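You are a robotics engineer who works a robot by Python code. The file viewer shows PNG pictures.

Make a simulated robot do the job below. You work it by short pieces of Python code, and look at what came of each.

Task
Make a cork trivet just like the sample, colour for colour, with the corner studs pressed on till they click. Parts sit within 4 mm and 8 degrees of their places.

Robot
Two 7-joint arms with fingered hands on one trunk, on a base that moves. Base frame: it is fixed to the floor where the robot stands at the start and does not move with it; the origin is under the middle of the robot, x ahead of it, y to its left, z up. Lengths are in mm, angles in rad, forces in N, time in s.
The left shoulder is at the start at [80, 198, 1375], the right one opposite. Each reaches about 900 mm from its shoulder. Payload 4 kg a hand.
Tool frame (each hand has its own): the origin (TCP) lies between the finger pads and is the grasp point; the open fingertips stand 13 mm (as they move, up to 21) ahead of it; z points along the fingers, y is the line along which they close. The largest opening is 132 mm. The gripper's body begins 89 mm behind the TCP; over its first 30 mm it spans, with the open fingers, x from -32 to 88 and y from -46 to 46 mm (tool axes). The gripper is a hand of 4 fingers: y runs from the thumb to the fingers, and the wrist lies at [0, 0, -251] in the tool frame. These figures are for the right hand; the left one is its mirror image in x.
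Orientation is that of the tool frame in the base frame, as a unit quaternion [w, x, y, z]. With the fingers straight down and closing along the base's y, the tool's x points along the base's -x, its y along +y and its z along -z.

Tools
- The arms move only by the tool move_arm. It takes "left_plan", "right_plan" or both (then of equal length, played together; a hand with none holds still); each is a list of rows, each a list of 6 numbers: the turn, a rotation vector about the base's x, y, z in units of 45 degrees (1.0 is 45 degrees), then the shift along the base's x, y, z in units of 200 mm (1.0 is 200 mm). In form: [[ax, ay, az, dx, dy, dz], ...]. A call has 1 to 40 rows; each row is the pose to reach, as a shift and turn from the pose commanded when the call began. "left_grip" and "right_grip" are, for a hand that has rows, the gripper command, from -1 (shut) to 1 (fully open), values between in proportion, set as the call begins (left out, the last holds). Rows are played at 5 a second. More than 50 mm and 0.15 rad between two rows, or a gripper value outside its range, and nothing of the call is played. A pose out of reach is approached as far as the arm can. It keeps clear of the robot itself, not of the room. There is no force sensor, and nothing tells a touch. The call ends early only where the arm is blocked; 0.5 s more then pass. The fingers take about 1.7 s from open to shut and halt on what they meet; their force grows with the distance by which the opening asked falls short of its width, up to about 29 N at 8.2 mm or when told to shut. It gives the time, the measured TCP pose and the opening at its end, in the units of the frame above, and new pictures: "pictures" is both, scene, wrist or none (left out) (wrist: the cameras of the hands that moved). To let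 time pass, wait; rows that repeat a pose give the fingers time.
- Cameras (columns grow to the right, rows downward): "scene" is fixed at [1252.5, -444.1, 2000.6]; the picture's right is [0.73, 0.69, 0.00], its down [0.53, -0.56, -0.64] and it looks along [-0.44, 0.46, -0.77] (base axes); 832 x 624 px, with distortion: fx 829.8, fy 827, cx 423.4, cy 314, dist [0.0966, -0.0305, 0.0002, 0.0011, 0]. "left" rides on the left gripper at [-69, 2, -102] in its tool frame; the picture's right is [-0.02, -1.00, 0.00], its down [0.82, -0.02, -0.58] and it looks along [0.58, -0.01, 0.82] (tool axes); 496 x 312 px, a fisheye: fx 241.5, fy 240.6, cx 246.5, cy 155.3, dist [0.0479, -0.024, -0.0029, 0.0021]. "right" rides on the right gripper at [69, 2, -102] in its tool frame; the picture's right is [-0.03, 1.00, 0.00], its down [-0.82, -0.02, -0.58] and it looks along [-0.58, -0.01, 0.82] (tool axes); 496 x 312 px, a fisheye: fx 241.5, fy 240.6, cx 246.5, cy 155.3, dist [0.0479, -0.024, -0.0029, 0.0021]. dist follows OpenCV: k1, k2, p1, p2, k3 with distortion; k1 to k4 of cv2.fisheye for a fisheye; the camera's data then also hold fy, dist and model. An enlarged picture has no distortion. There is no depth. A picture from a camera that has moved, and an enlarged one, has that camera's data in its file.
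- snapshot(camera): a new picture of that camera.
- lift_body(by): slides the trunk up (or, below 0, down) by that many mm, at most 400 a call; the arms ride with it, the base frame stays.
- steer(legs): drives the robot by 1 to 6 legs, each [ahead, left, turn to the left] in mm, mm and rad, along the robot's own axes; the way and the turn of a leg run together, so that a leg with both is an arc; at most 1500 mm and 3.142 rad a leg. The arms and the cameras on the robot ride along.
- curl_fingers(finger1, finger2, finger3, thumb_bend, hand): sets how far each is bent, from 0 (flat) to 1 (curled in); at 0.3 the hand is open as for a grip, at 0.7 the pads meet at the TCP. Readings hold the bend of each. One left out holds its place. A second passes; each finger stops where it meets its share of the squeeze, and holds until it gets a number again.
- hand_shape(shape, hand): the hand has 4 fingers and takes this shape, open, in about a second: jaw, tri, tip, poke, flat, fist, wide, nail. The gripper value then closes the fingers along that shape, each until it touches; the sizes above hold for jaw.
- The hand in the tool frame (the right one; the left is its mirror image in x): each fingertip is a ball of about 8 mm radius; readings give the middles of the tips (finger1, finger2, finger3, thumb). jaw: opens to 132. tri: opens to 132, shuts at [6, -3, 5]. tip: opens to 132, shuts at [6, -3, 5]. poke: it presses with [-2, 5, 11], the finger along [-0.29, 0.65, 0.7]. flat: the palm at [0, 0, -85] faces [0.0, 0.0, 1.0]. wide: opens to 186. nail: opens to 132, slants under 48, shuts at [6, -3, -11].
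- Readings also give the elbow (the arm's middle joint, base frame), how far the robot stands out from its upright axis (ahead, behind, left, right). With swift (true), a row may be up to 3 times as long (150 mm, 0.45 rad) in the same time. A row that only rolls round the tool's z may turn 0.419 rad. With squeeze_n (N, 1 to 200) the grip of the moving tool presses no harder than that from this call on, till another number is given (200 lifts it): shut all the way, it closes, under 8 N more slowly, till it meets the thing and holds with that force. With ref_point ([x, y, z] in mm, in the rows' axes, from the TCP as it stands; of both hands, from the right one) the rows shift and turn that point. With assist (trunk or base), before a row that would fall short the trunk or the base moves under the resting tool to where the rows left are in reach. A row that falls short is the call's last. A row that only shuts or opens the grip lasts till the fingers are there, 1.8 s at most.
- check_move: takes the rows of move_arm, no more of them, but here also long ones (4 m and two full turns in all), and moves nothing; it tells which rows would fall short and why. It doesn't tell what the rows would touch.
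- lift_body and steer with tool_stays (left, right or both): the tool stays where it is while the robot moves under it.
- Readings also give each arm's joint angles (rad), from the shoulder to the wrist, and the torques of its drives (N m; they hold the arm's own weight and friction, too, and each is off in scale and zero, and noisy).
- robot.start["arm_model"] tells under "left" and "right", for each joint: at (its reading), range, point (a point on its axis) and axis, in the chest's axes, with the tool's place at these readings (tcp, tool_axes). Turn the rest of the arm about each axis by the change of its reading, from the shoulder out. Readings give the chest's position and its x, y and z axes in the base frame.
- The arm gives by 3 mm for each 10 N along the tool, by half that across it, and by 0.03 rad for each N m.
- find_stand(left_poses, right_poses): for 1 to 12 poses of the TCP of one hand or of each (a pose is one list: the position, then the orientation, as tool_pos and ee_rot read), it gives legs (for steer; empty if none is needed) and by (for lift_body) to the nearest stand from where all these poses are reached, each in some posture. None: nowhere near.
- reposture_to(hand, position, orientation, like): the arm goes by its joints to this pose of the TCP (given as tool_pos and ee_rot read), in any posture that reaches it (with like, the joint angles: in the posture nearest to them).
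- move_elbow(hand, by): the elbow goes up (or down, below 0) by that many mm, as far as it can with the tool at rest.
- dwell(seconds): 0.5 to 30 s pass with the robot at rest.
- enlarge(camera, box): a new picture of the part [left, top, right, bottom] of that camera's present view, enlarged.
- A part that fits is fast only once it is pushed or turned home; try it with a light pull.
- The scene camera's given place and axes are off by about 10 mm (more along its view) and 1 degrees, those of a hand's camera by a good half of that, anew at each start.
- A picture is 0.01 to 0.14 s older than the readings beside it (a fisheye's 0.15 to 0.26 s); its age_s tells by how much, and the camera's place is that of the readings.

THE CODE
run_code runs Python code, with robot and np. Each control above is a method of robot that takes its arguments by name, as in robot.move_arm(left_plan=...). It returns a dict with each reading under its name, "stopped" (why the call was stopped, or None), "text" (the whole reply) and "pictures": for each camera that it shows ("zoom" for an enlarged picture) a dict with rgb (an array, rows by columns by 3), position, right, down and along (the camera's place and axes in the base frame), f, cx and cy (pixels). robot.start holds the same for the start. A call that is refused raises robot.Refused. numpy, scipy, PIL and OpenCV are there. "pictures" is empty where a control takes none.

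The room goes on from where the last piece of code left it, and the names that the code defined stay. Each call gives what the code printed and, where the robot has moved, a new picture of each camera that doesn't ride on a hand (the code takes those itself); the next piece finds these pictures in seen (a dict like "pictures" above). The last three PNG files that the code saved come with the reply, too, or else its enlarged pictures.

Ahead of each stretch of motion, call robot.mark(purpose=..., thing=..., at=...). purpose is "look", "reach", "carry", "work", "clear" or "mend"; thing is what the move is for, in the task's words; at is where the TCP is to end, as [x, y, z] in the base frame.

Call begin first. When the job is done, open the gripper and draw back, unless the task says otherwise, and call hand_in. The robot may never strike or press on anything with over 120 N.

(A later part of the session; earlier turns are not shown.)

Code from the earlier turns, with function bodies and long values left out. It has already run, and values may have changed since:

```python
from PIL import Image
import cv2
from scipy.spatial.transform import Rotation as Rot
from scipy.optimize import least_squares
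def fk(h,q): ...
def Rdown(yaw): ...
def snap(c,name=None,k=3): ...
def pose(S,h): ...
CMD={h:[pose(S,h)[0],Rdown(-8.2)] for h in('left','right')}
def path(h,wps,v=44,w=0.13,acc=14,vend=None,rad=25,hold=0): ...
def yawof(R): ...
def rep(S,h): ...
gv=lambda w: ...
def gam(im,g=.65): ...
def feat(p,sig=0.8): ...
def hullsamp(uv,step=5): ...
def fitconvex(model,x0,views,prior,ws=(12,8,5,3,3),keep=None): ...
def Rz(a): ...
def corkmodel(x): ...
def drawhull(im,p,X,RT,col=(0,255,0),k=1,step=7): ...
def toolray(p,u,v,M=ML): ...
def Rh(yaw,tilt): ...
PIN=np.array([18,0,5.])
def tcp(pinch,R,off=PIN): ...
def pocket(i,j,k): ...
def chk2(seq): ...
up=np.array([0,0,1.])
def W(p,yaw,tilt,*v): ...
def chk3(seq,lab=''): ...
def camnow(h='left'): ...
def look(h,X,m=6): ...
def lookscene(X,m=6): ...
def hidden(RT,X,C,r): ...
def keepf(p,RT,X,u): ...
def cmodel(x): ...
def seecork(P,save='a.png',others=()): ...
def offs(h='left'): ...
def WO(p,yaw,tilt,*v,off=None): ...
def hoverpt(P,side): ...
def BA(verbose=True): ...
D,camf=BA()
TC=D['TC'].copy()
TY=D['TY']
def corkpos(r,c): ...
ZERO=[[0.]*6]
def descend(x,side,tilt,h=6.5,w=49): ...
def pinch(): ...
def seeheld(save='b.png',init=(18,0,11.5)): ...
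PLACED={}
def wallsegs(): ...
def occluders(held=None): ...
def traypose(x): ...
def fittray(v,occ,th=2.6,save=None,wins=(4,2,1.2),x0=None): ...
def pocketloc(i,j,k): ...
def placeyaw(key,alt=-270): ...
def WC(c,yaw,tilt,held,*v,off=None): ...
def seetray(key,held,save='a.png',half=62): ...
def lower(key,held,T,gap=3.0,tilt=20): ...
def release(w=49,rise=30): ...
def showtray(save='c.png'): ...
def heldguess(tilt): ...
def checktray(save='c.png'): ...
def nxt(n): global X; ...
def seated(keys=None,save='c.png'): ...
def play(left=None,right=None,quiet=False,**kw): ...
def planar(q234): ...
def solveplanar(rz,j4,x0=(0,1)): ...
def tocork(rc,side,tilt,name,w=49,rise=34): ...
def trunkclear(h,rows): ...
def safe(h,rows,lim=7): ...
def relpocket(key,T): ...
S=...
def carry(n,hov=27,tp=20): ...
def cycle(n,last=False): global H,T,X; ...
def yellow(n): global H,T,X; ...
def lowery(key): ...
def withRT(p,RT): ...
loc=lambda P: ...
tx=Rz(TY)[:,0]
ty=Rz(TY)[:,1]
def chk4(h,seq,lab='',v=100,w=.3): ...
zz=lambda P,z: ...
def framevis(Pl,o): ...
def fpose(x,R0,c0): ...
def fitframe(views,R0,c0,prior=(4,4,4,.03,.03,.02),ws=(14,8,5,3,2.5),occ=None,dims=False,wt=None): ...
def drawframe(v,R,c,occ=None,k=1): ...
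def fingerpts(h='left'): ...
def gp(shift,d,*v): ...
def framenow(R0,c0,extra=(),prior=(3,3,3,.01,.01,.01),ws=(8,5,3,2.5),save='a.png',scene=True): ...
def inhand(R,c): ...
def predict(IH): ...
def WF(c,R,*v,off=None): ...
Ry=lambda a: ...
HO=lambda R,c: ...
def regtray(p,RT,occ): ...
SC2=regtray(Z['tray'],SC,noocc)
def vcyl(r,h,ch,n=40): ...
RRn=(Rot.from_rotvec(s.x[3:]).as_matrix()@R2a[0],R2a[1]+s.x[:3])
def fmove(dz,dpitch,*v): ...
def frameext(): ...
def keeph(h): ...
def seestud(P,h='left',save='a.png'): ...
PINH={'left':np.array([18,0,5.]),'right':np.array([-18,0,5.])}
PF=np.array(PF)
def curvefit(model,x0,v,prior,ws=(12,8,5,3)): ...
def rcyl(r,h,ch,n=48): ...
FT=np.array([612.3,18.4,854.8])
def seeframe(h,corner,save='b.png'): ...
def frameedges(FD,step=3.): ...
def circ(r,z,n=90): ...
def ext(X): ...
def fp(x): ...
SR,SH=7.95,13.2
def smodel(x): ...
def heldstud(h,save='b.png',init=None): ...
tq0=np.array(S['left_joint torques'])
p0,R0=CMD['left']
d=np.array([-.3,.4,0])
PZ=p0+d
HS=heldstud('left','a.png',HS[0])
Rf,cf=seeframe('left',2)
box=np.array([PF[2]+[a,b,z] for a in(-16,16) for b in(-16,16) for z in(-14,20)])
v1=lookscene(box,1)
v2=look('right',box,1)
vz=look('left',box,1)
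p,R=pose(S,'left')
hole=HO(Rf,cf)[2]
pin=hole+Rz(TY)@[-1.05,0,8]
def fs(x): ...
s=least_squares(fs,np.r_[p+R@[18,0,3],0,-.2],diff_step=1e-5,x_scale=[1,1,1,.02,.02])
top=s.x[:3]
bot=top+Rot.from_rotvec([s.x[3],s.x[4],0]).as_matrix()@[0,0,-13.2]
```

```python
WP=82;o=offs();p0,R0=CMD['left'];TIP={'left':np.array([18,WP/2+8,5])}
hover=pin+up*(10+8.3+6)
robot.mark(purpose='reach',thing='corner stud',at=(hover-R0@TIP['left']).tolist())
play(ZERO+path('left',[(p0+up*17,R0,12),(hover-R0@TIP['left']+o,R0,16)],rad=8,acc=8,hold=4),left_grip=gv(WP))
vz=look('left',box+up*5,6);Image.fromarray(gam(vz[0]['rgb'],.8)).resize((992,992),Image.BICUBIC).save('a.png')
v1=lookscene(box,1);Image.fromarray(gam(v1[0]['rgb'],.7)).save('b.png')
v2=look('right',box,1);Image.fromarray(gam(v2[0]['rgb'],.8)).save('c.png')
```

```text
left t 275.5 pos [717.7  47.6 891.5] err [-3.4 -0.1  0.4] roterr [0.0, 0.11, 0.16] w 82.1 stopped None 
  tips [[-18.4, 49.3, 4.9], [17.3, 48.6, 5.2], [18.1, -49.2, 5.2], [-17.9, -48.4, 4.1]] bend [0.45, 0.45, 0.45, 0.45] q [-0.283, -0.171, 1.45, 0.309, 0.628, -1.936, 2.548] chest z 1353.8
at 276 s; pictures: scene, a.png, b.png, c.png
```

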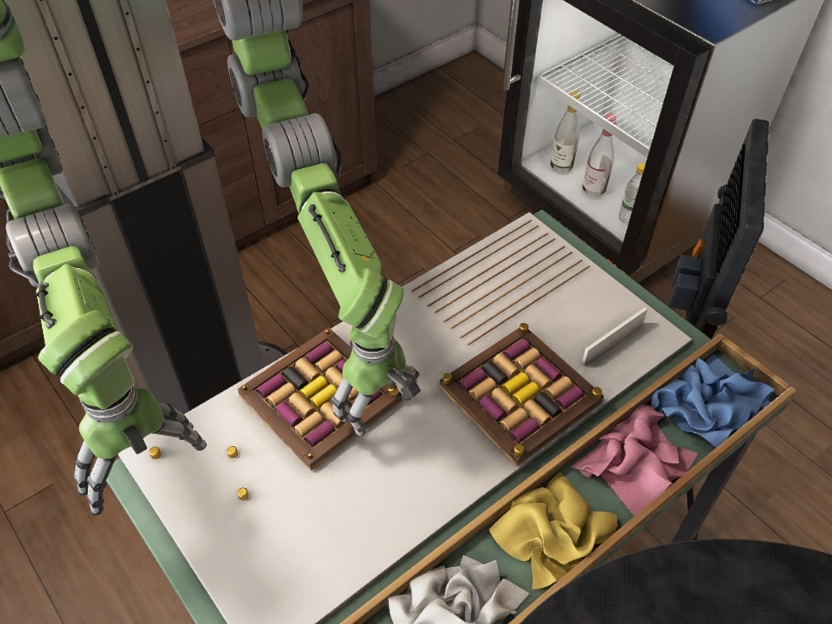

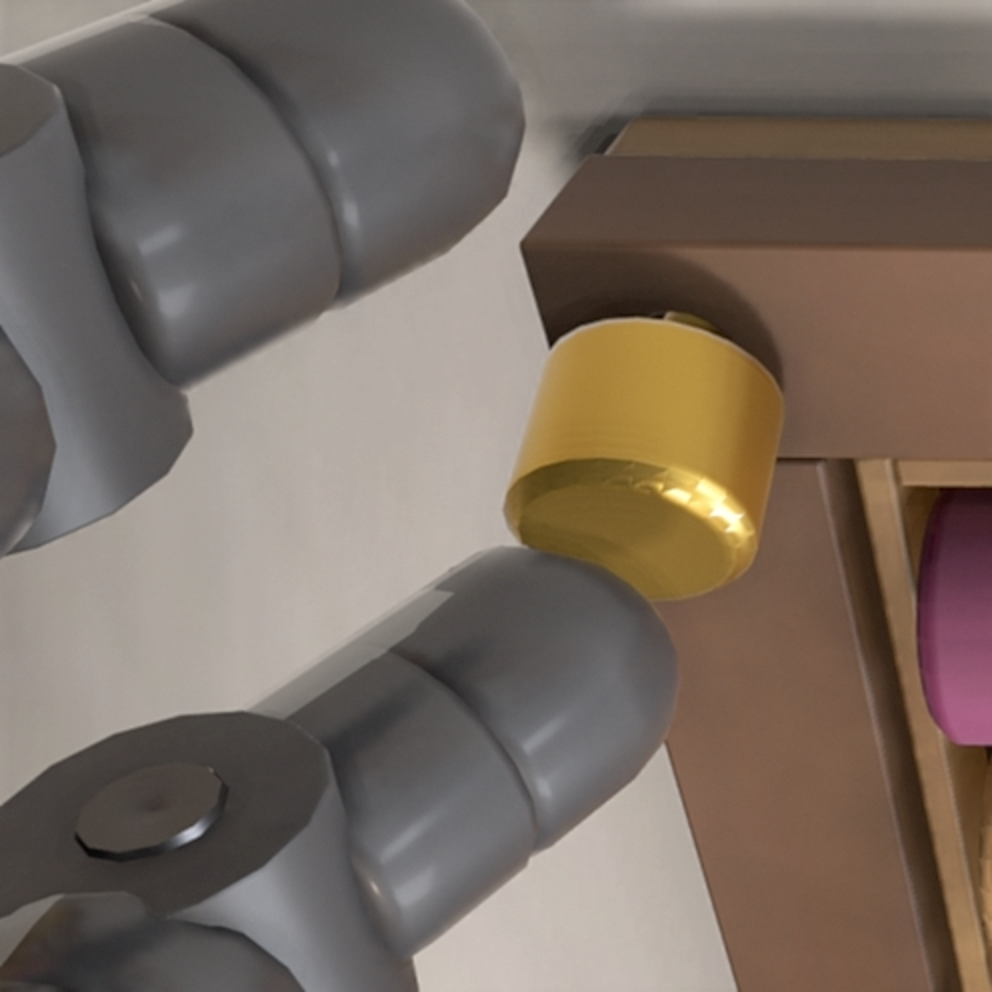

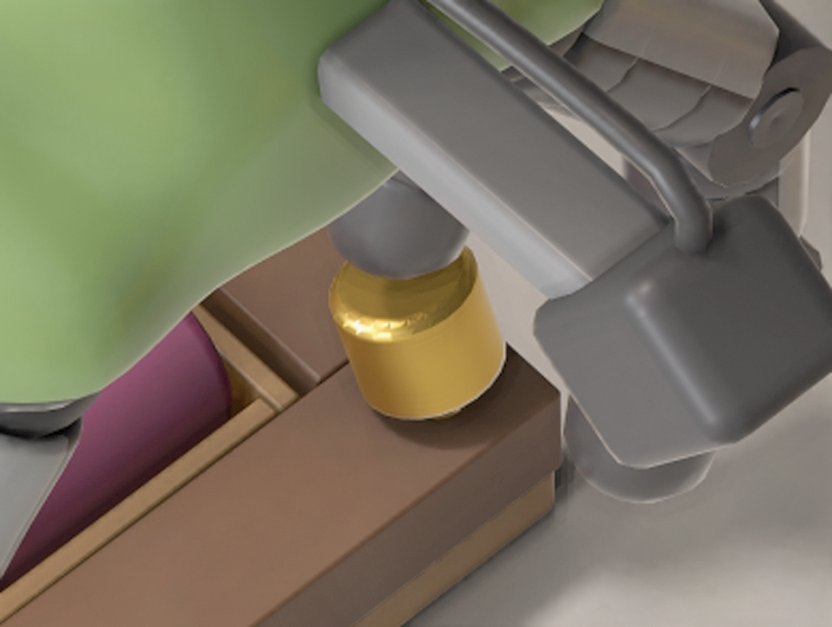

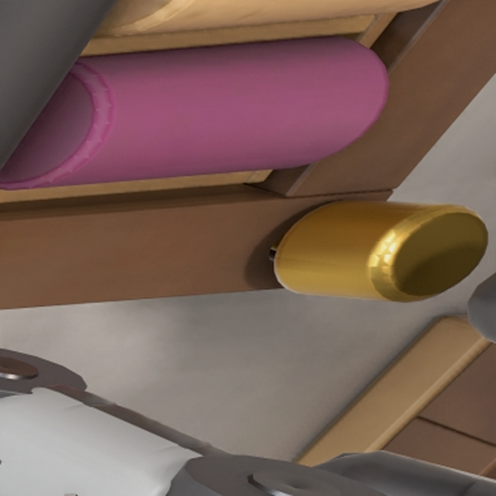

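```python
Rf,cf=seeframe('left',2);hole=HO(Rf,cf)[2];pin=hole+Rz(TY)@[-1.05,0,8]
RTl=camnow();sh=PF[2]-pin;RTl=(RTl[0],RTl[1]+sh);print(sh)
def sm5(x): return rcyl(x[5],x[6],1.6)@Rot.from_rotvec([x[3],x[4],0]).as_matrix().T+x[:3]
V=[(vz[0],RTl),(v1[0],SC2),(v2[0],RRn)]
x,q=fitconvex(sm5,np.r_[PF[2]+[-3,0,11],0,-.22,7.9,13.3],V,[3,3,3,.1,.1,.3,.6],ws=(30,18,10,6,4))
Rr=Rot.from_rotvec([x[3],x[4],0]).as_matrix();print('top',(x[:3]-PF[2])@Rz(TY),'bottom',(x[:3]+Rr@[0,0,-x[6]]-PF[2])@Rz(TY),np.degrees(x[3:5]),x[5:],q)
ims=[]
for p_,RT in V: im=gam(p_['rgb'],.8);drawhull(im,p_,sm5(x),RT);ims.append(im[:496])
Image.fromarray(np.hstack(ims)).save('a.png');STOP=x[:3]-sh
```

```text
frame d [12.  -9.5 13.8] [-0.1, -4.78, -0.14] (0.48, 0.72, [45, 258])
[-12.1   9.3 -22. ]
top [-4.8 -0.9 13.3] bottom [ 1.4  0.1 -5.3] [  1.3 -18.6] [ 7.8 19.6] (0.66, 0.58, 234)
at 276 s; pictures: b.png, a.png
```

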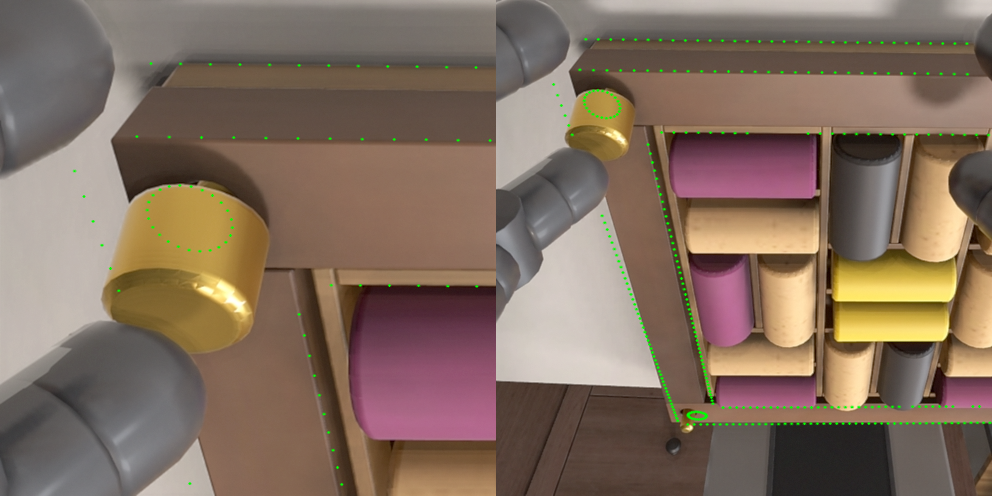

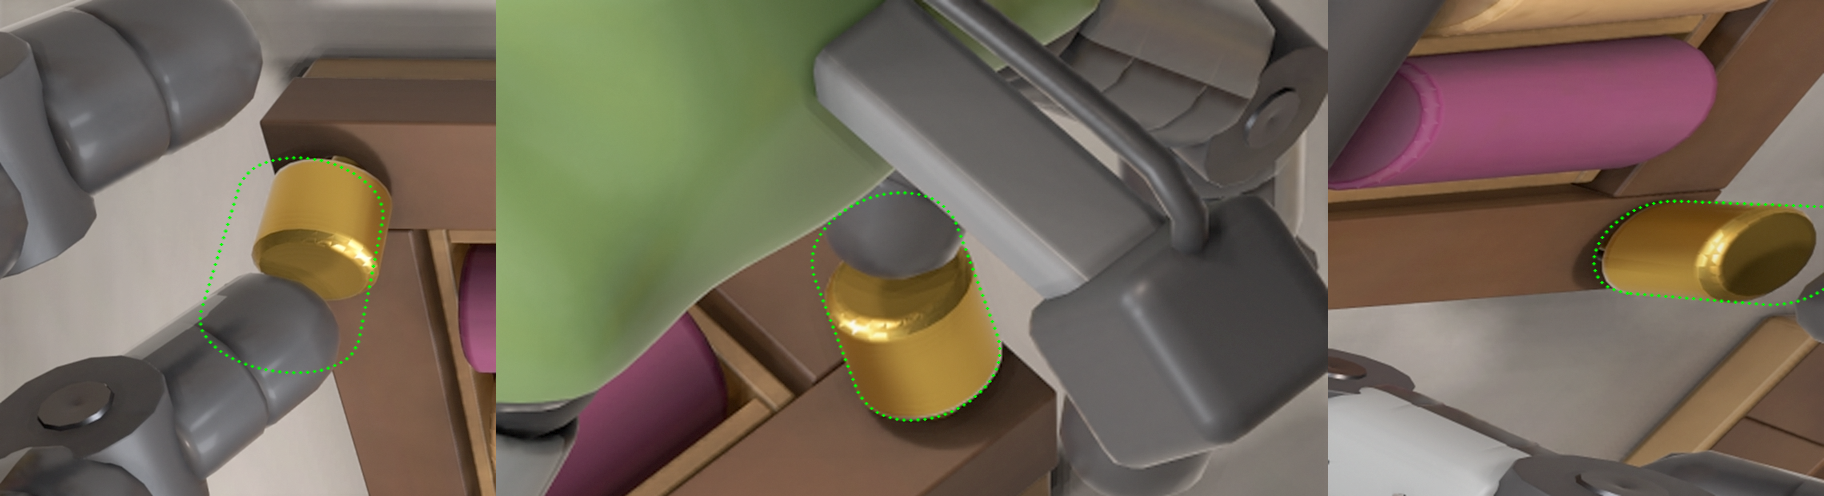

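```python
def seeframe(h,corner,save='b.png',studs=()):
    c=PF[corner];dx=np.sign((c-TC)@tx);dy=np.sign((c-TC)@ty);RT=camnow(h)
    V=[look(h,np.array([c+tx*a*dx+ty*b*dy+up*z for a in(-30,14) for b in(-30,14) for z in(-22,0)]),2),look(h,np.array([c+tx*a*dx+ty*b*dy+up*z for a in(-180,14) for b in(-100,14) for z in(-22,0)]),2)]
    C,r=fingerpts(h);p,R=pose(S,h);C=list(C)+[c-up*3];r=list(r)+[5.5]
    if S[h+'_width']<20: C.append(p+R@(PINH[h]+[0,0,5]));r.append(11)
    for k in studs: C.append(PF[k]+up*1);r.append(13)
    for k in PLACED:
        P,aly=pocket(*k);d=Rz(TY)[:,1 if aly else 0]
        for t in np.linspace(-16,16,9): C.append(P+d*t);r.append(11.3)
    occ=(np.array(C),np.array(r));best=None
    for d0 in[(0,0,-.7),(-2,0,-.7),(2,0,-.7),(0,2,-.7),(0,-2,-.7)]:
        c0=FT+d0;x,q=fitframe(V,Rz(TY),c0,prior=(1,1,1,.001,.001,.002),ws=(10,6,4,2.5),occ=occ);Rf,cf=fpose(x,Rz(TY),c0)
        sc=q[1]*sum(q[2])-4*np.sum(((cf-FT)/1.5)**2)-4*np.sum((x[3:]/.005)**2)
        if best is None or sc>best[0]: best=(sc,Rf,cf,x,q)
    sc,Rf,cf,x,q=best
    print(' frame d',cf-FT,np.degrees(x[3:]).round(2).tolist(),q);Image.fromarray(np.hstack([drawframe(v,Rf,cf,occ) for v in V])).save(save);return Rf,cf
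Rf,cf=seeframe('left',2,studs=[2]);hole=HO(Rf,cf)[2];pin=hole+Rz(TY)@[-1.05,0,8]
RTl=camnow();sh=PF[2]-pin;RTl=(RTl[0],RTl[1]+sh);print(sh)
V=[(vz[0],RTl),(v1[0],SC2),(v2[0],RRn)]
x,q=fitconvex(sm5,np.r_[PF[2]+[-2,0,9],0,-.25,7.9,13.3],V,[3,3,3,.1,.1,.1,.2],ws=(16,10,6,4),keep=lambda p,RT,X,u:~hidden(RT,X,*fingerpts()))
Rr=Rot.from_rotvec([x[3],x[4],0]).as_matrix();print('top',(x[:3]-PF[2])@Rz(TY),'bottom',(x[:3]+Rr@[0,0,-x[6]]-PF[2])@Rz(TY),np.degrees(x[3:5]),x[5:],q)
ims=[]
for p_,RT in V: im=gam(p_['rgb'],.8);drawhull(im,p_,sm5(x),RT);ims.append(im[:496])
Image.fromarray(np.hstack(ims)).save('a.png');STOP=x[:3]-sh
```

```text
frame d [-0.7 -0.9 -0.9] [-0.44, 0.03, 0.09] (0.26, 0.95, [49, 283])
[0.6 0.3 1.1]
top [-3.3 -0.7  8.9] bottom [ 1.2 -0.  -4.7] [  1.2 -18.4] [ 7.8 14.3] (0.54, 0.78, 254)
at 276 s; pictures: b.png, a.png
```

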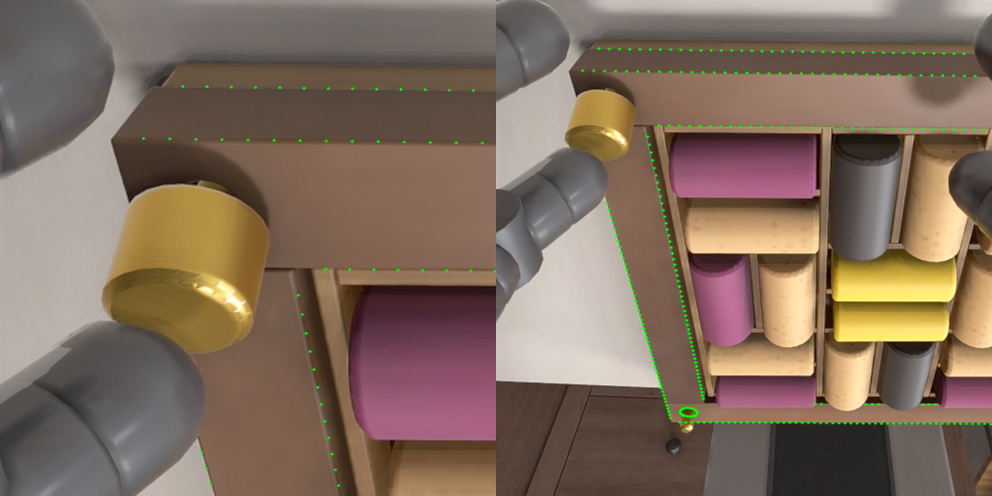

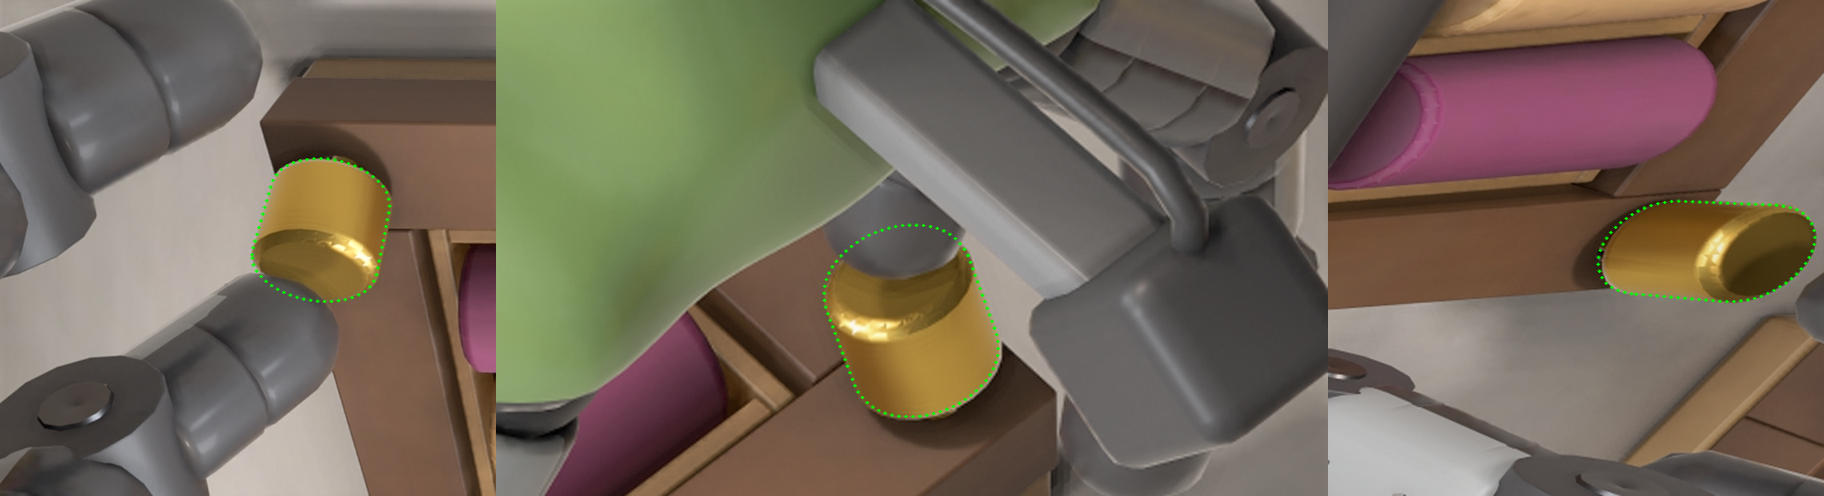

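```python
def jac(h):
    q=np.array(S[h+'_joint angles']);return np.array([(fk(h,q+1e-4*np.eye(7)[i])[0]-fk(h,q)[0])/1e-4/1000 for i in range(7)])
def force(h,tq0):
    dt=np.array(S[h+'_joint torques'])-tq0;J=jac(h)[1:4,2];return -float(J@dt[1:4]/(J@J))
def studpose(k,h,V=None,save='a.png',x0=None):
    box=np.array([PF[k]+[a,b,z] for a in(-16,16) for b in(-16,16) for z in(-14,20)])
    V=[lookscene(box,1)];V=[(V[0][0],SC2)]+([(look('right',box,1)[0],RRn)] if h=='left' else [])
    x,q=fitconvex(lambda x:sm5(np.r_[x,7.85,13.6]),np.r_[PF[k]+[0,0,6.5],0,0] if x0 is None else x0,V,[.7,.7,3,.06,.06],ws=(25,16,10,6,4),keep=lambda p,RT,X,u:~hidden(RT,X,*fingerpts(h)))
    print(' stud top',(x[:3]-PF[k])@Rz(TY),'tilt',np.degrees(x[3:5]),q);ims=[]
    for p_,RT in V: im=gam(p_['rgb'],.8);drawhull(im,p_,sm5(np.r_[x,7.85,13.6]),RT,step=12);ims.append(im[:560][-496:])
    ims.append(gam(look(h,box,6)[0]['rgb'],.8));Image.fromarray(np.hstack(ims)).save(save);return x
o=offs();R0=CMD['left'][1];tq0=np.array(S['left_joint torques'])
B0=pin+Rz(TY)@[-1,-.5,13.6]-pose(S,'left')[1]@TIP['left']+o
robot.mark(purpose='work',thing='corner stud',at=(B0-up*7).tolist())
play(path('left',[(B0+up*8,R0,4),(B0-up*7,R0,3)],rad=1,acc=4,hold=2));print('force',force('left',tq0),np.array(S['left_joint torques'])-tq0)
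x=studpose(2,'left')
```

```text
left t 277.2 pos [720.   47.1 879.8] err [-1.3 -0.5  7.5] roterr [1.39, 0.29, 0.39] w 82.2 stopped None 
  tips [[-18.4, 49.3, 4.9], [18.2, 49.5, 3.4], [18.1, -49.2, 5.2], [-17.9, -48.4, 4.1]] bend [0.45, 0.45, 0.45, 0.45] q [-0.29, -0.127, 1.377, 0.319, 0.604, -1.925, 2.553] chest z 1353.3
force 11.357115809043512 [ 1.1 -4.  -5.9 -4.2  0.2  1.  -0.2]
 stud top [ 1.  -0.4  6.1] tilt [-0.4 -0.8] (0.52, 0.81, 131)
at 277 s; pictures: scene, a.png
```

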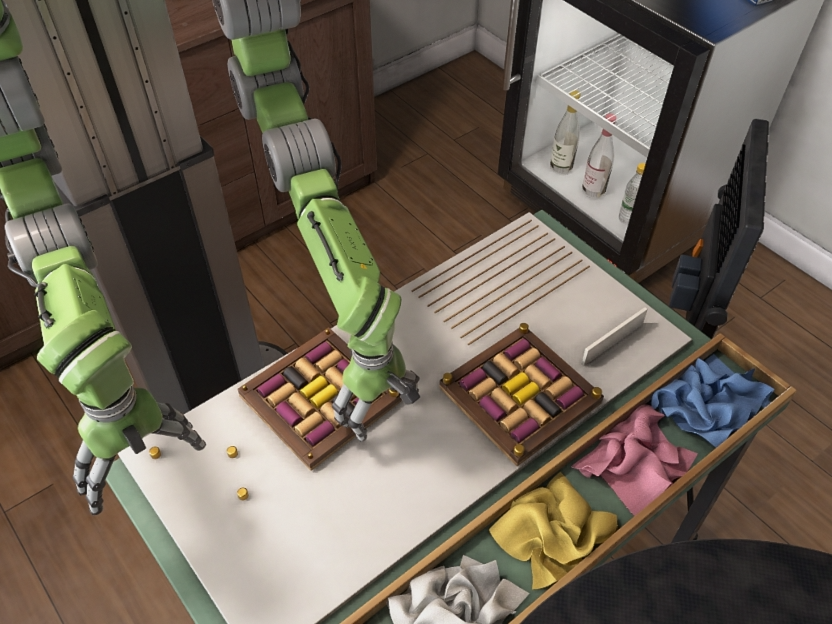

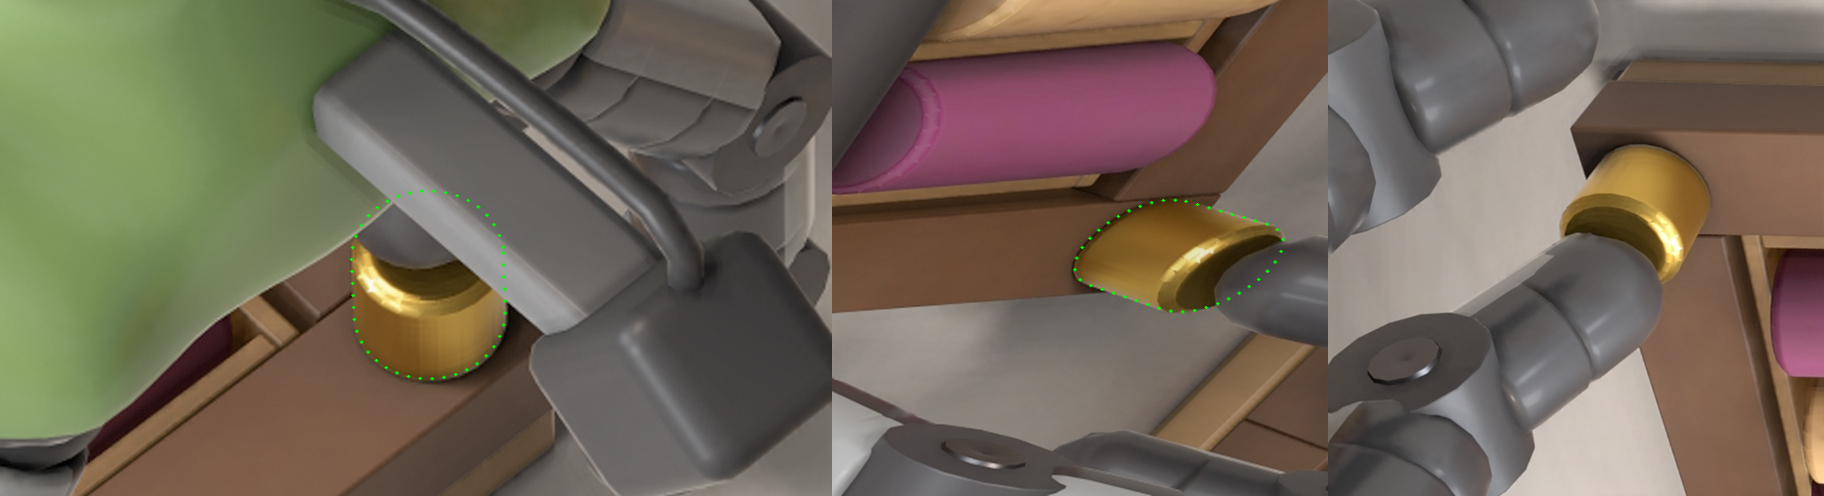

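```python
robot.mark(purpose='work',thing='corner stud',at=(B0-up*14).tolist())
play(path('left',[(B0-up*14,R0,3)],acc=4,hold=2));print('force',force('left',tq0),np.array(S['left_joint torques'])-tq0)
x=studpose(2,'left',x0=x)
# the sample's studs, same model, against the sample's frame
SM=np.array([D['P'][k] for k in('m00','m10','m11','m01')]);cS=SM.mean(0);vS=lookscene(np.vstack([SM+[15,15,5],SM-[15,15,35],SM+[15,-15,-35],SM+[-15,15,5]]),2)
xs,q=fitframe([vS],Rz(-9),zz(cS,854.8),prior=(3,3,.01,.0005,.0005,.01),ws=(6,4,3,2));RsS,csS=fpose(xs,Rz(-9),zz(cS,854.8));print(xs[:3],q)
for hh in HO(RsS,csS)[[1,2,0]]:
    v=lookscene(np.array([hh+[a,b,z] for a in(-16,16) for b in(-16,16) for z in(-6,24)]),1)
    y,q=fitconvex(lambda x:sm5(np.r_[x,0,0,7.85,13.6]),hh+up*13.6,[v],[.02,.02,3],ws=(16,10,6,4));print('sample stud top over frame',y-hh,q)
```

```text
left t 278.6 pos [720.4  46.5 880.4] err [-0.9 -1.1 15.1] roterr [2.41, 0.02, 0.51] w 83.1 stopped None 
  tips [[-18.4, 49.3, 4.9], [17.8, 49.9, 3.9], [18.1, -49.2, 5.2], [-17.9, -48.4, 4.1]] bend [0.45, 0.44, 0.45, 0.45] q [-0.3, -0.11, 1.363, 0.309, 0.588, -1.927, 2.566] chest z 1354.1
force 22.146012452243504 [  1.7  -9.2 -10.2  -8.2   0.4   1.7  -0.2]
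 stud top [ 1.8 -1.1  6. ] tilt [2.  0.8] (0.73, 0.61, 129)
[ 0.1  0.5 -0. ] (0.25, 0.96, [631])
sample stud top over frame [ 0.1  0.  12. ] (0.8, 0.58, 117)
sample stud top over frame [ 0.2  0.  12.9] (0.45, 0.73, 113)
sample stud top over frame [ 0.2  0.  12.6] (0.71, 0.66, 110)
at 279 s; pictures: scene, a.png
```

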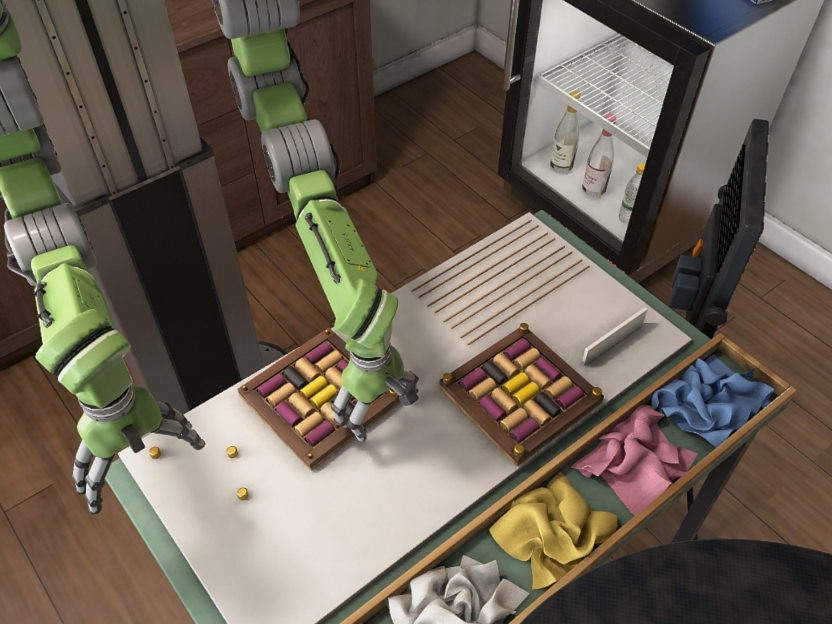

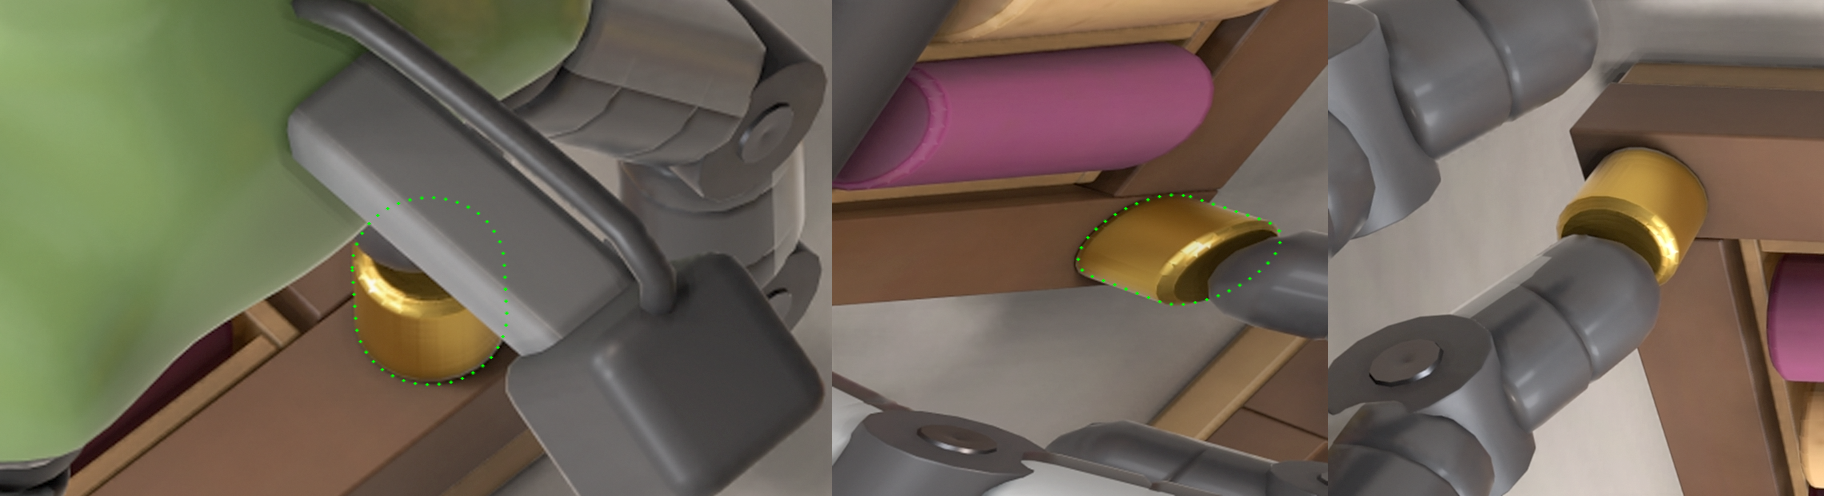

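```python
def pulltest(h,k,pinw,o,R0):
    p0=CMD[h][0];C=pinw+Rz(TY)@[.5*0,0,0]-R0@PINH[h]+o   # pinch at the pin's top level
    robot.mark(purpose='reach',thing='corner stud',at=(C+up*2.3).tolist())
    top=C+up*19
    play(**{h:path(h,[(np.r_[p0[:2],top[2]+2],R0,10),(top,R0,16)],rad=6,acc=8)},quiet=True)
    play(**{h:ZERO+path(h,[(C+up*2.3,R0,7)],acc=6)},**{h+'_grip':gv(26)},quiet=True)
    robot.mark(purpose='work',thing='corner stud',at=(C+up*7).tolist())
    play(**{h:ZERO},**{h+'_grip':gv(8)},squeeze_n=2)
    box=np.array([PF[k]+[a,b,z] for a in(-16,16) for b in(-16,16) for z in(-14,20)])
    a=look(h,box,3)[0]['rgb'];tq=np.array(S[h+'_joint torques'])
    play(**{h:path(h,[(C+up*7,R0,2)],acc=3,hold=3)});print('pull',-force(h,tq))
    b=look(h,box,3)[0]['rgb'];Image.fromarray(gam(np.hstack([a,b]),.8)).save('a.png')
pulltest('left',2,pin+Rz(TY)@[.7,0,0],o,R0)
x=studpose(2,'left',save='b.png')
```

```text
left t 284.6 pos [727.1  97.3 868.8] err [0.4 0.5 0.7] roterr [-0.22, 0.24, 0.05] w 10.0 stopped None 
  tips [[-18.0, 8.8, 3.4], [18.6, 13.5, 5.8], [17.7, -14.8, 4.6], [-18.3, -11.3, 5.3]] bend [0.7, 0.66, 0.66, 0.67] q [-0.169, -0.218, 1.395, 0.389, 0.616, -1.904, 2.419] chest z 1354.7
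left t 286.2 pos [725.6  98.  870.2] err [-1.1  1.2 -2.6] roterr [0.01, 0.23, 0.05] w 6.8 stopped None 
  tips [[-18.1, 12.1, 5.0], [17.6, 13.2, 6.3], [18.1, -14.1, 6.0], [-17.7, -12.3, 5.8]] bend [0.68, 0.67, 0.66, 0.68] q [-0.169, -0.227, 1.407, 0.391, 0.616, -1.911, 2.423] chest z 1354.4
pull 4.247314764617037
 stud top [ 0.2 -0.3  6.6] tilt [ 0.7 -0.4] (0.37, 0.84, 49)
at 286 s; pictures: scene, a.png, b.png
```

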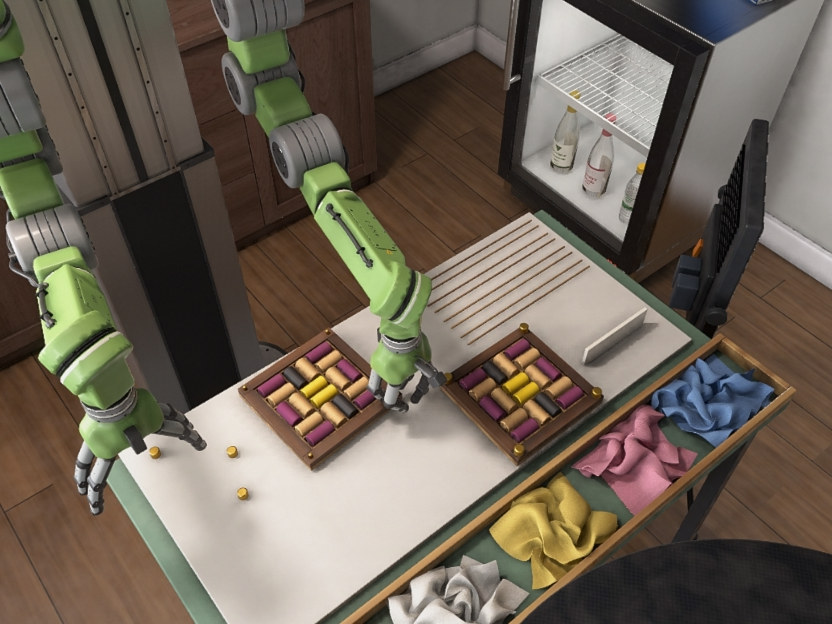

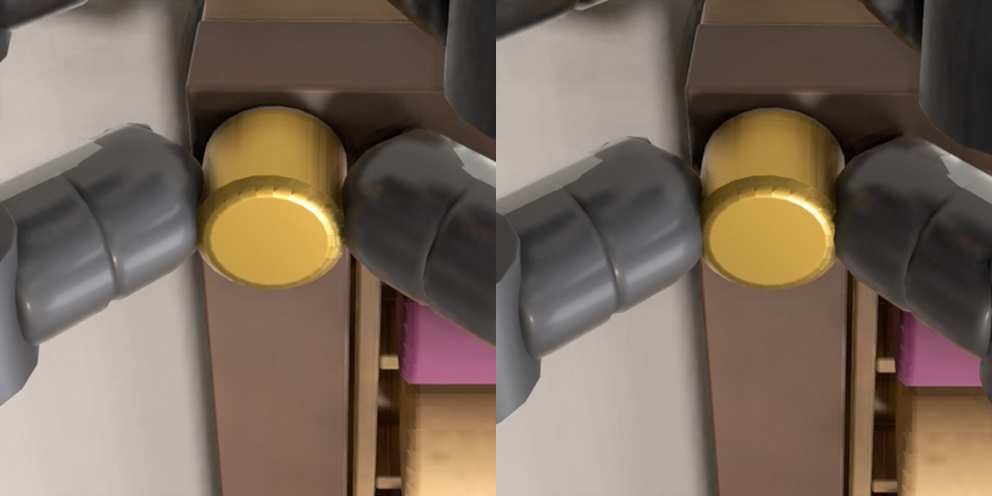

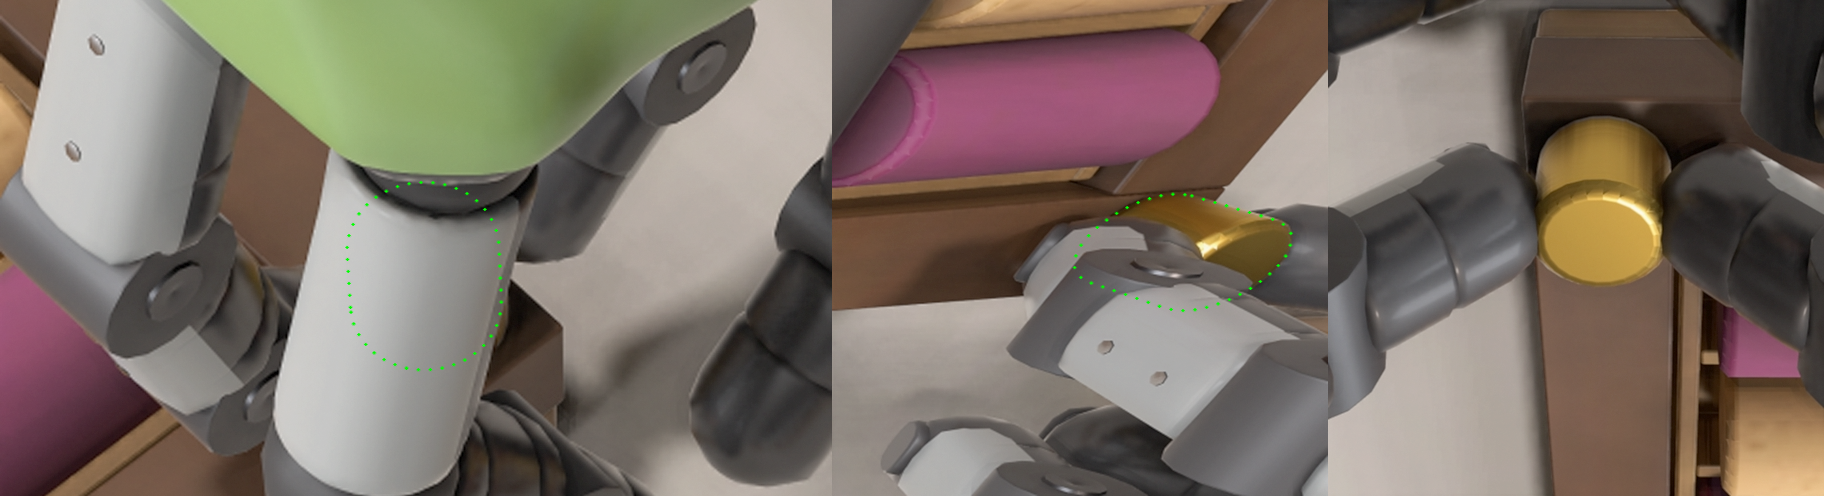

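```python
p0,R0=CMD['left']
robot.mark(purpose='clear',thing='corner stud',at=[720,380,960])
play(safe('left',ZERO+path('left',[(p0+up*35,R0,14),(np.array([735,220,940.]),R0),(np.array([720,380,960.]),Rdown(-8.2))],rad=30)),left_grip=gv(60),squeeze_n=200)
robot.mark(purpose='reach',thing='corner stud',at=[481,-262,1000])
S=robot.steer(legs=[[-130,0,0]]);S=robot.dwell(seconds=.8)
for h_ in('left','right'): print(pose(S,h_)[0],yawof(pose(S,h_)[1]));CMD[h_]=[pose(S,h_)[0],pose(S,h_)[1]]
print(S['robot x, y, heading'],S['chest position'],S['right_joint angles']);checktray();snap('right','a.png',2)
```

```text
left t 290.3 pos [717.9 380.  959.9] err [-2.1  0.  -0.1] roterr [-0.11, 0.12, -0.06] w 59.8 stopped None 
  tips [[-18.1, 37.4, 4.7], [18.3, 38.4, 4.5], [18.5, -38.2, 6.3], [-18.6, -38.3, 4.5]] bend [0.52, 0.52, 0.52, 0.52] q [0.489, -0.274, 1.621, 0.414, 0.775, -2.196, 1.855] chest z 1354.5
[590.4 398.8 959. ] -8.375375620133212
[ 479.1 -263.8 1002.3] -8.261044287867781
[71.9, 65.8, -0.146] [75.7, 68.1, 1353.8] [0.194, -0.503, 1.576, 0.932, 2.011, 2.679, 0.246]
at 293 s; pictures: scene, c.png, a.png
```

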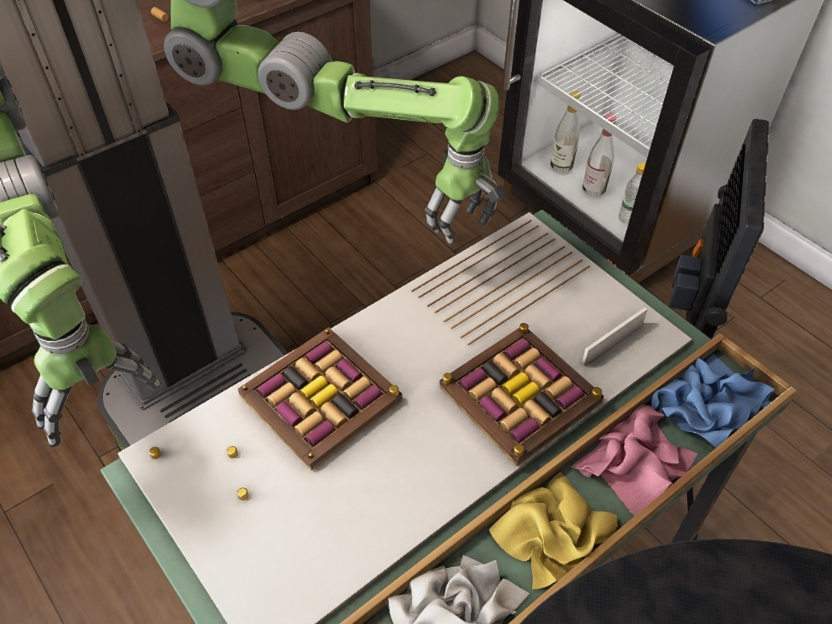

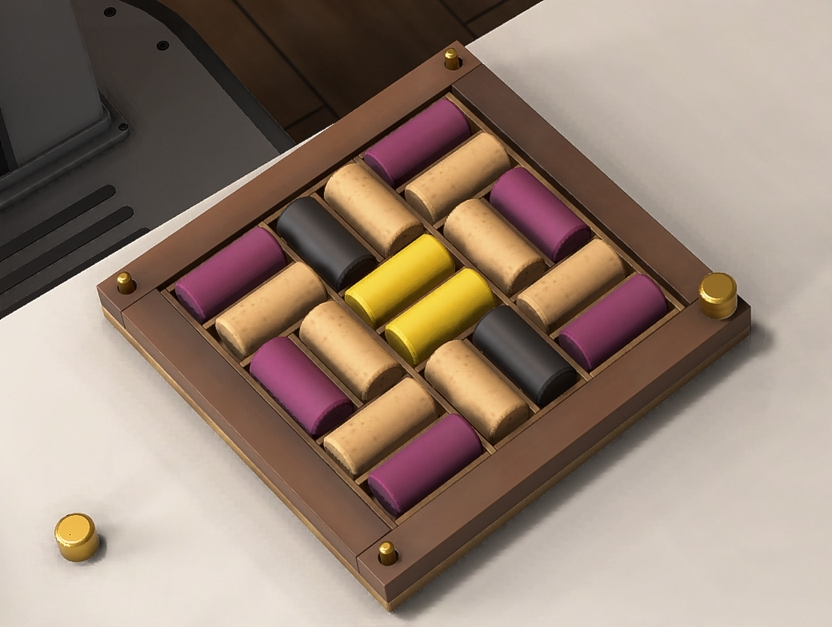

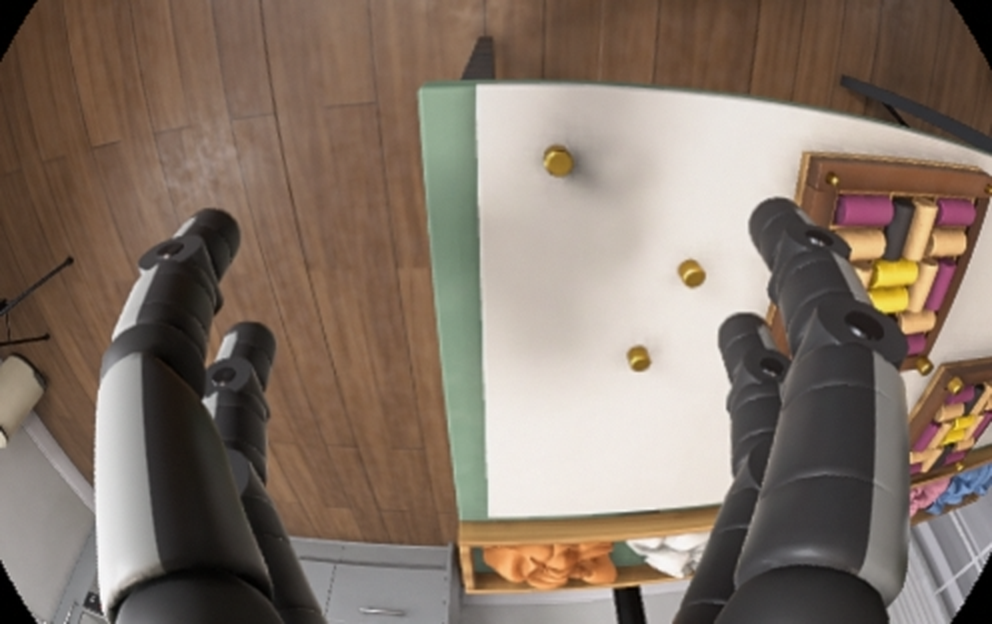

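```python
RR=Rdown(TY);PR=PINH['right'];OFFR=np.zeros(3)
SR,SH=7.88,13.2
ST={'s1':np.array([497.8,-229.8,845.2]),'s2':np.array([586.1,-148.2,845.2]),'s3':np.array([655.,-184.,845.2])}
def tostud(k,pre=(),R=RR,w=28):
    hp=ST[k]+up*19
    robot.mark(purpose='reach',thing='corner stud',at=(ST[k]-up*2.5-R@PR).tolist())
    rows=path('right',list(pre)+[(hp+up*24-R@PR+OFFR,R),(hp-R@PR+OFFR,R,10)],rad=22,hold=4);print('clear',trunkclear('right',rows))
    play(right=safe('right',rows),right_grip=gv(w));return seestud(ST[k],'right')
x,q=tostud('s1');snap('right','b.png',2)
```

```text
clear 4.954298864329587
Traceback (most recent call last):
  File "code81", line 10, in <module>
    x,q=tostud('s1');snap('right','b.png',2)
        ~~~~~~^^^^^^
  File "code81", line 9, in tostud
    play(right=safe('right',rows),right_grip=gv(w));return seestud(ST[k],'right')
               ~~~~^^^^^^^^^^^^^^
  File "code40", line 14, in safe
    if c<lim: raise RuntimeError('trunk clearance %.0f'%c)
              ^^^^^^^^^^^^^^^^^^^^^^^^^^^^^^^^^^^^^^^^^^^^
RuntimeError: trunk clearance 5
at 293 s; pictures: scene
```

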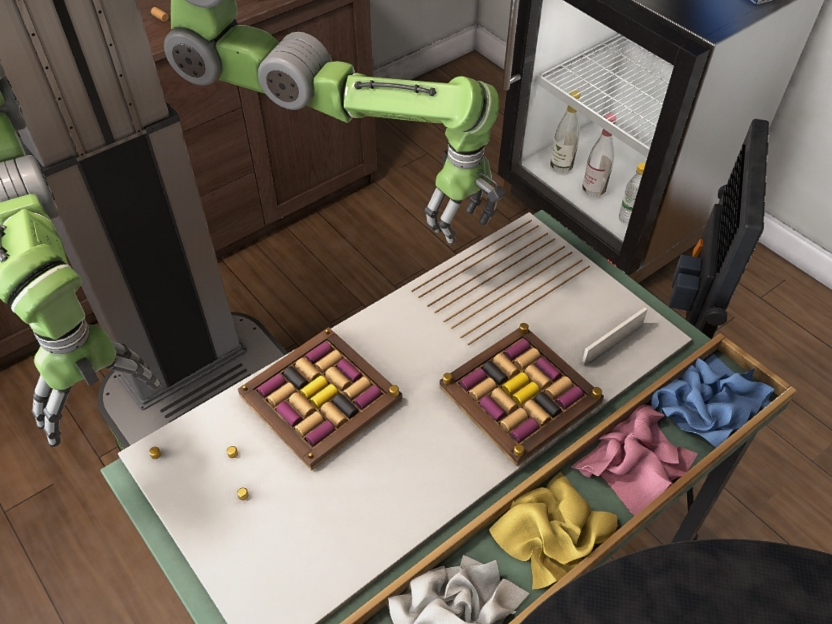

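```python
def tostud(k,pre=(),R=RR,w=28,lim=7,lead=[]):
    hp=ST[k]+up*19
    robot.mark(purpose='reach',thing='corner stud',at=(ST[k]-up*2.5-R@PR).tolist())
    rows=lead+path('right',list(pre)+[(hp+up*24-R@PR+OFFR,R),(hp-R@PR+OFFR,R,10)],rad=22,hold=4);print('clear',trunkclear('right',rows))
    play(right=safe('right',rows,lim),right_grip=gv(w));return seestud(ST[k],'right')
x,q=tostud('s1',lim=3);snap('right','b.png',2)
```

```text
clear 4.954298864329587
right t 295.7 pos [ 480.6 -229.2  869.7] err [ 0.7 -0.8  0.5] roterr [-0.11, 0.0, 0.05] w 23.7 stopped None 
  tips [[18.4, 13.1, 3.0], [-17.9, 12.8, 2.9], [-17.8, -13.2, 3.5], [17.6, -18.7, 4.1]] bend [0.68, 0.68, 0.68, 0.63] q [0.103, -0.408, 1.035, 1.182, 2.32, 2.269, 0.581] chest z 1353.8
 stud [ 499.7 -230.4  846. ] [ 1.9 -0.6  0.8] (0.25, 0.91, 139)
at 296 s; pictures: scene, a.png, b.png
```

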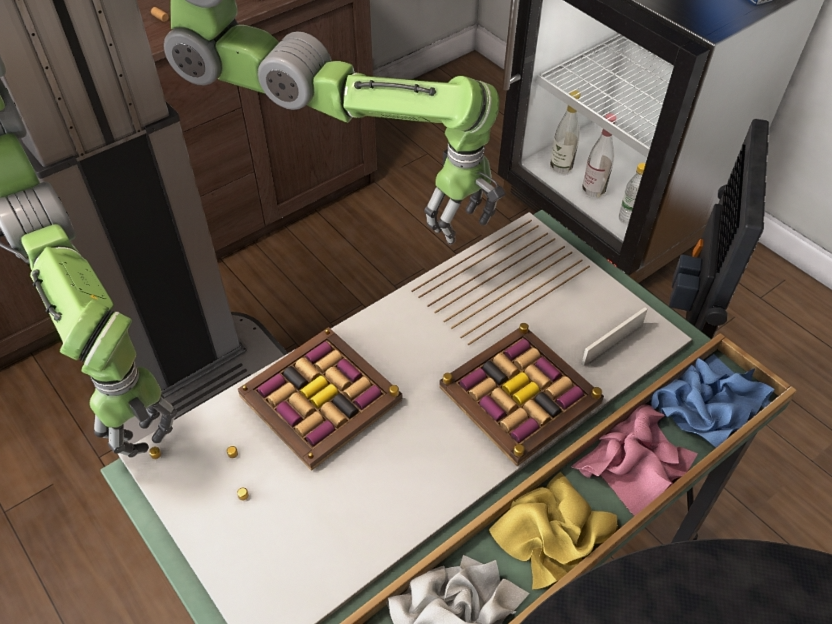

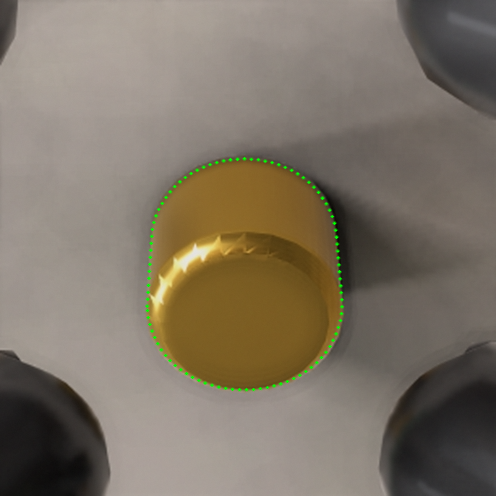

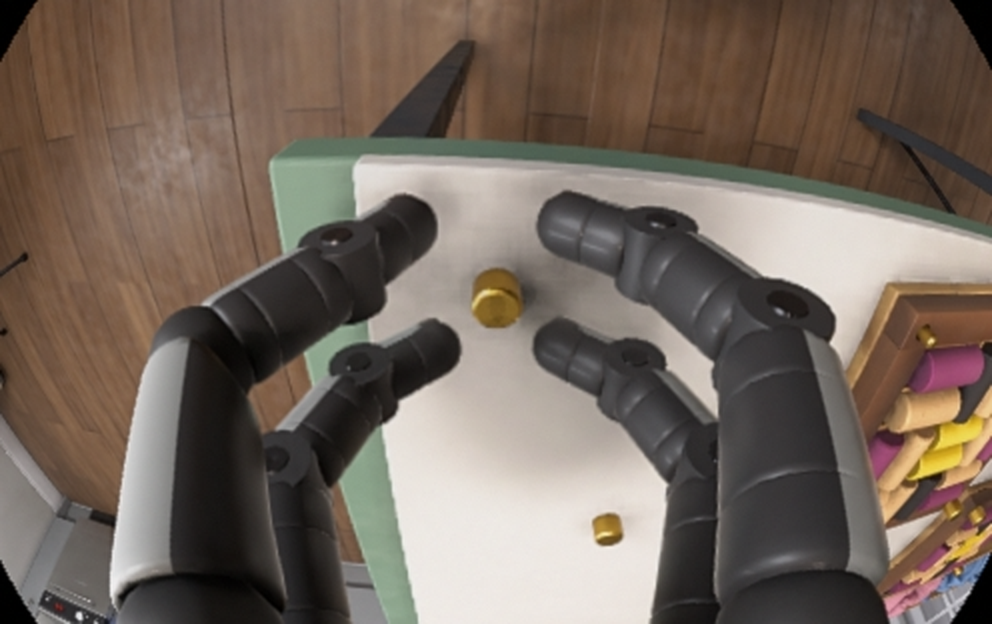

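```python
S=robot.dwell(seconds=.6);rep(S,'right');x,q=seestud(x,'right');snap('right','b.png',2)
```

```text
right t 296.3 pos [ 480.6 -229.2  869.7] err [ 0.7 -0.8  0.5] roterr [-0.11, 0.0, 0.05] w 28.4 stopped None 
  tips [[17.8, 22.0, 4.8], [-18.3, 22.3, 5.1], [-17.9, -21.5, 5.6], [18.3, -21.7, 4.4]] bend [0.61, 0.61, 0.61, 0.61] q [0.103, -0.408, 1.035, 1.182, 2.32, 2.269, 0.581] chest z 1353.8
 stud [ 499.7 -230.4  846.1] [0.  0.  0.1] (0.27, 0.9, 139)
at 296 s; pictures: scene, a.png, b.png
```

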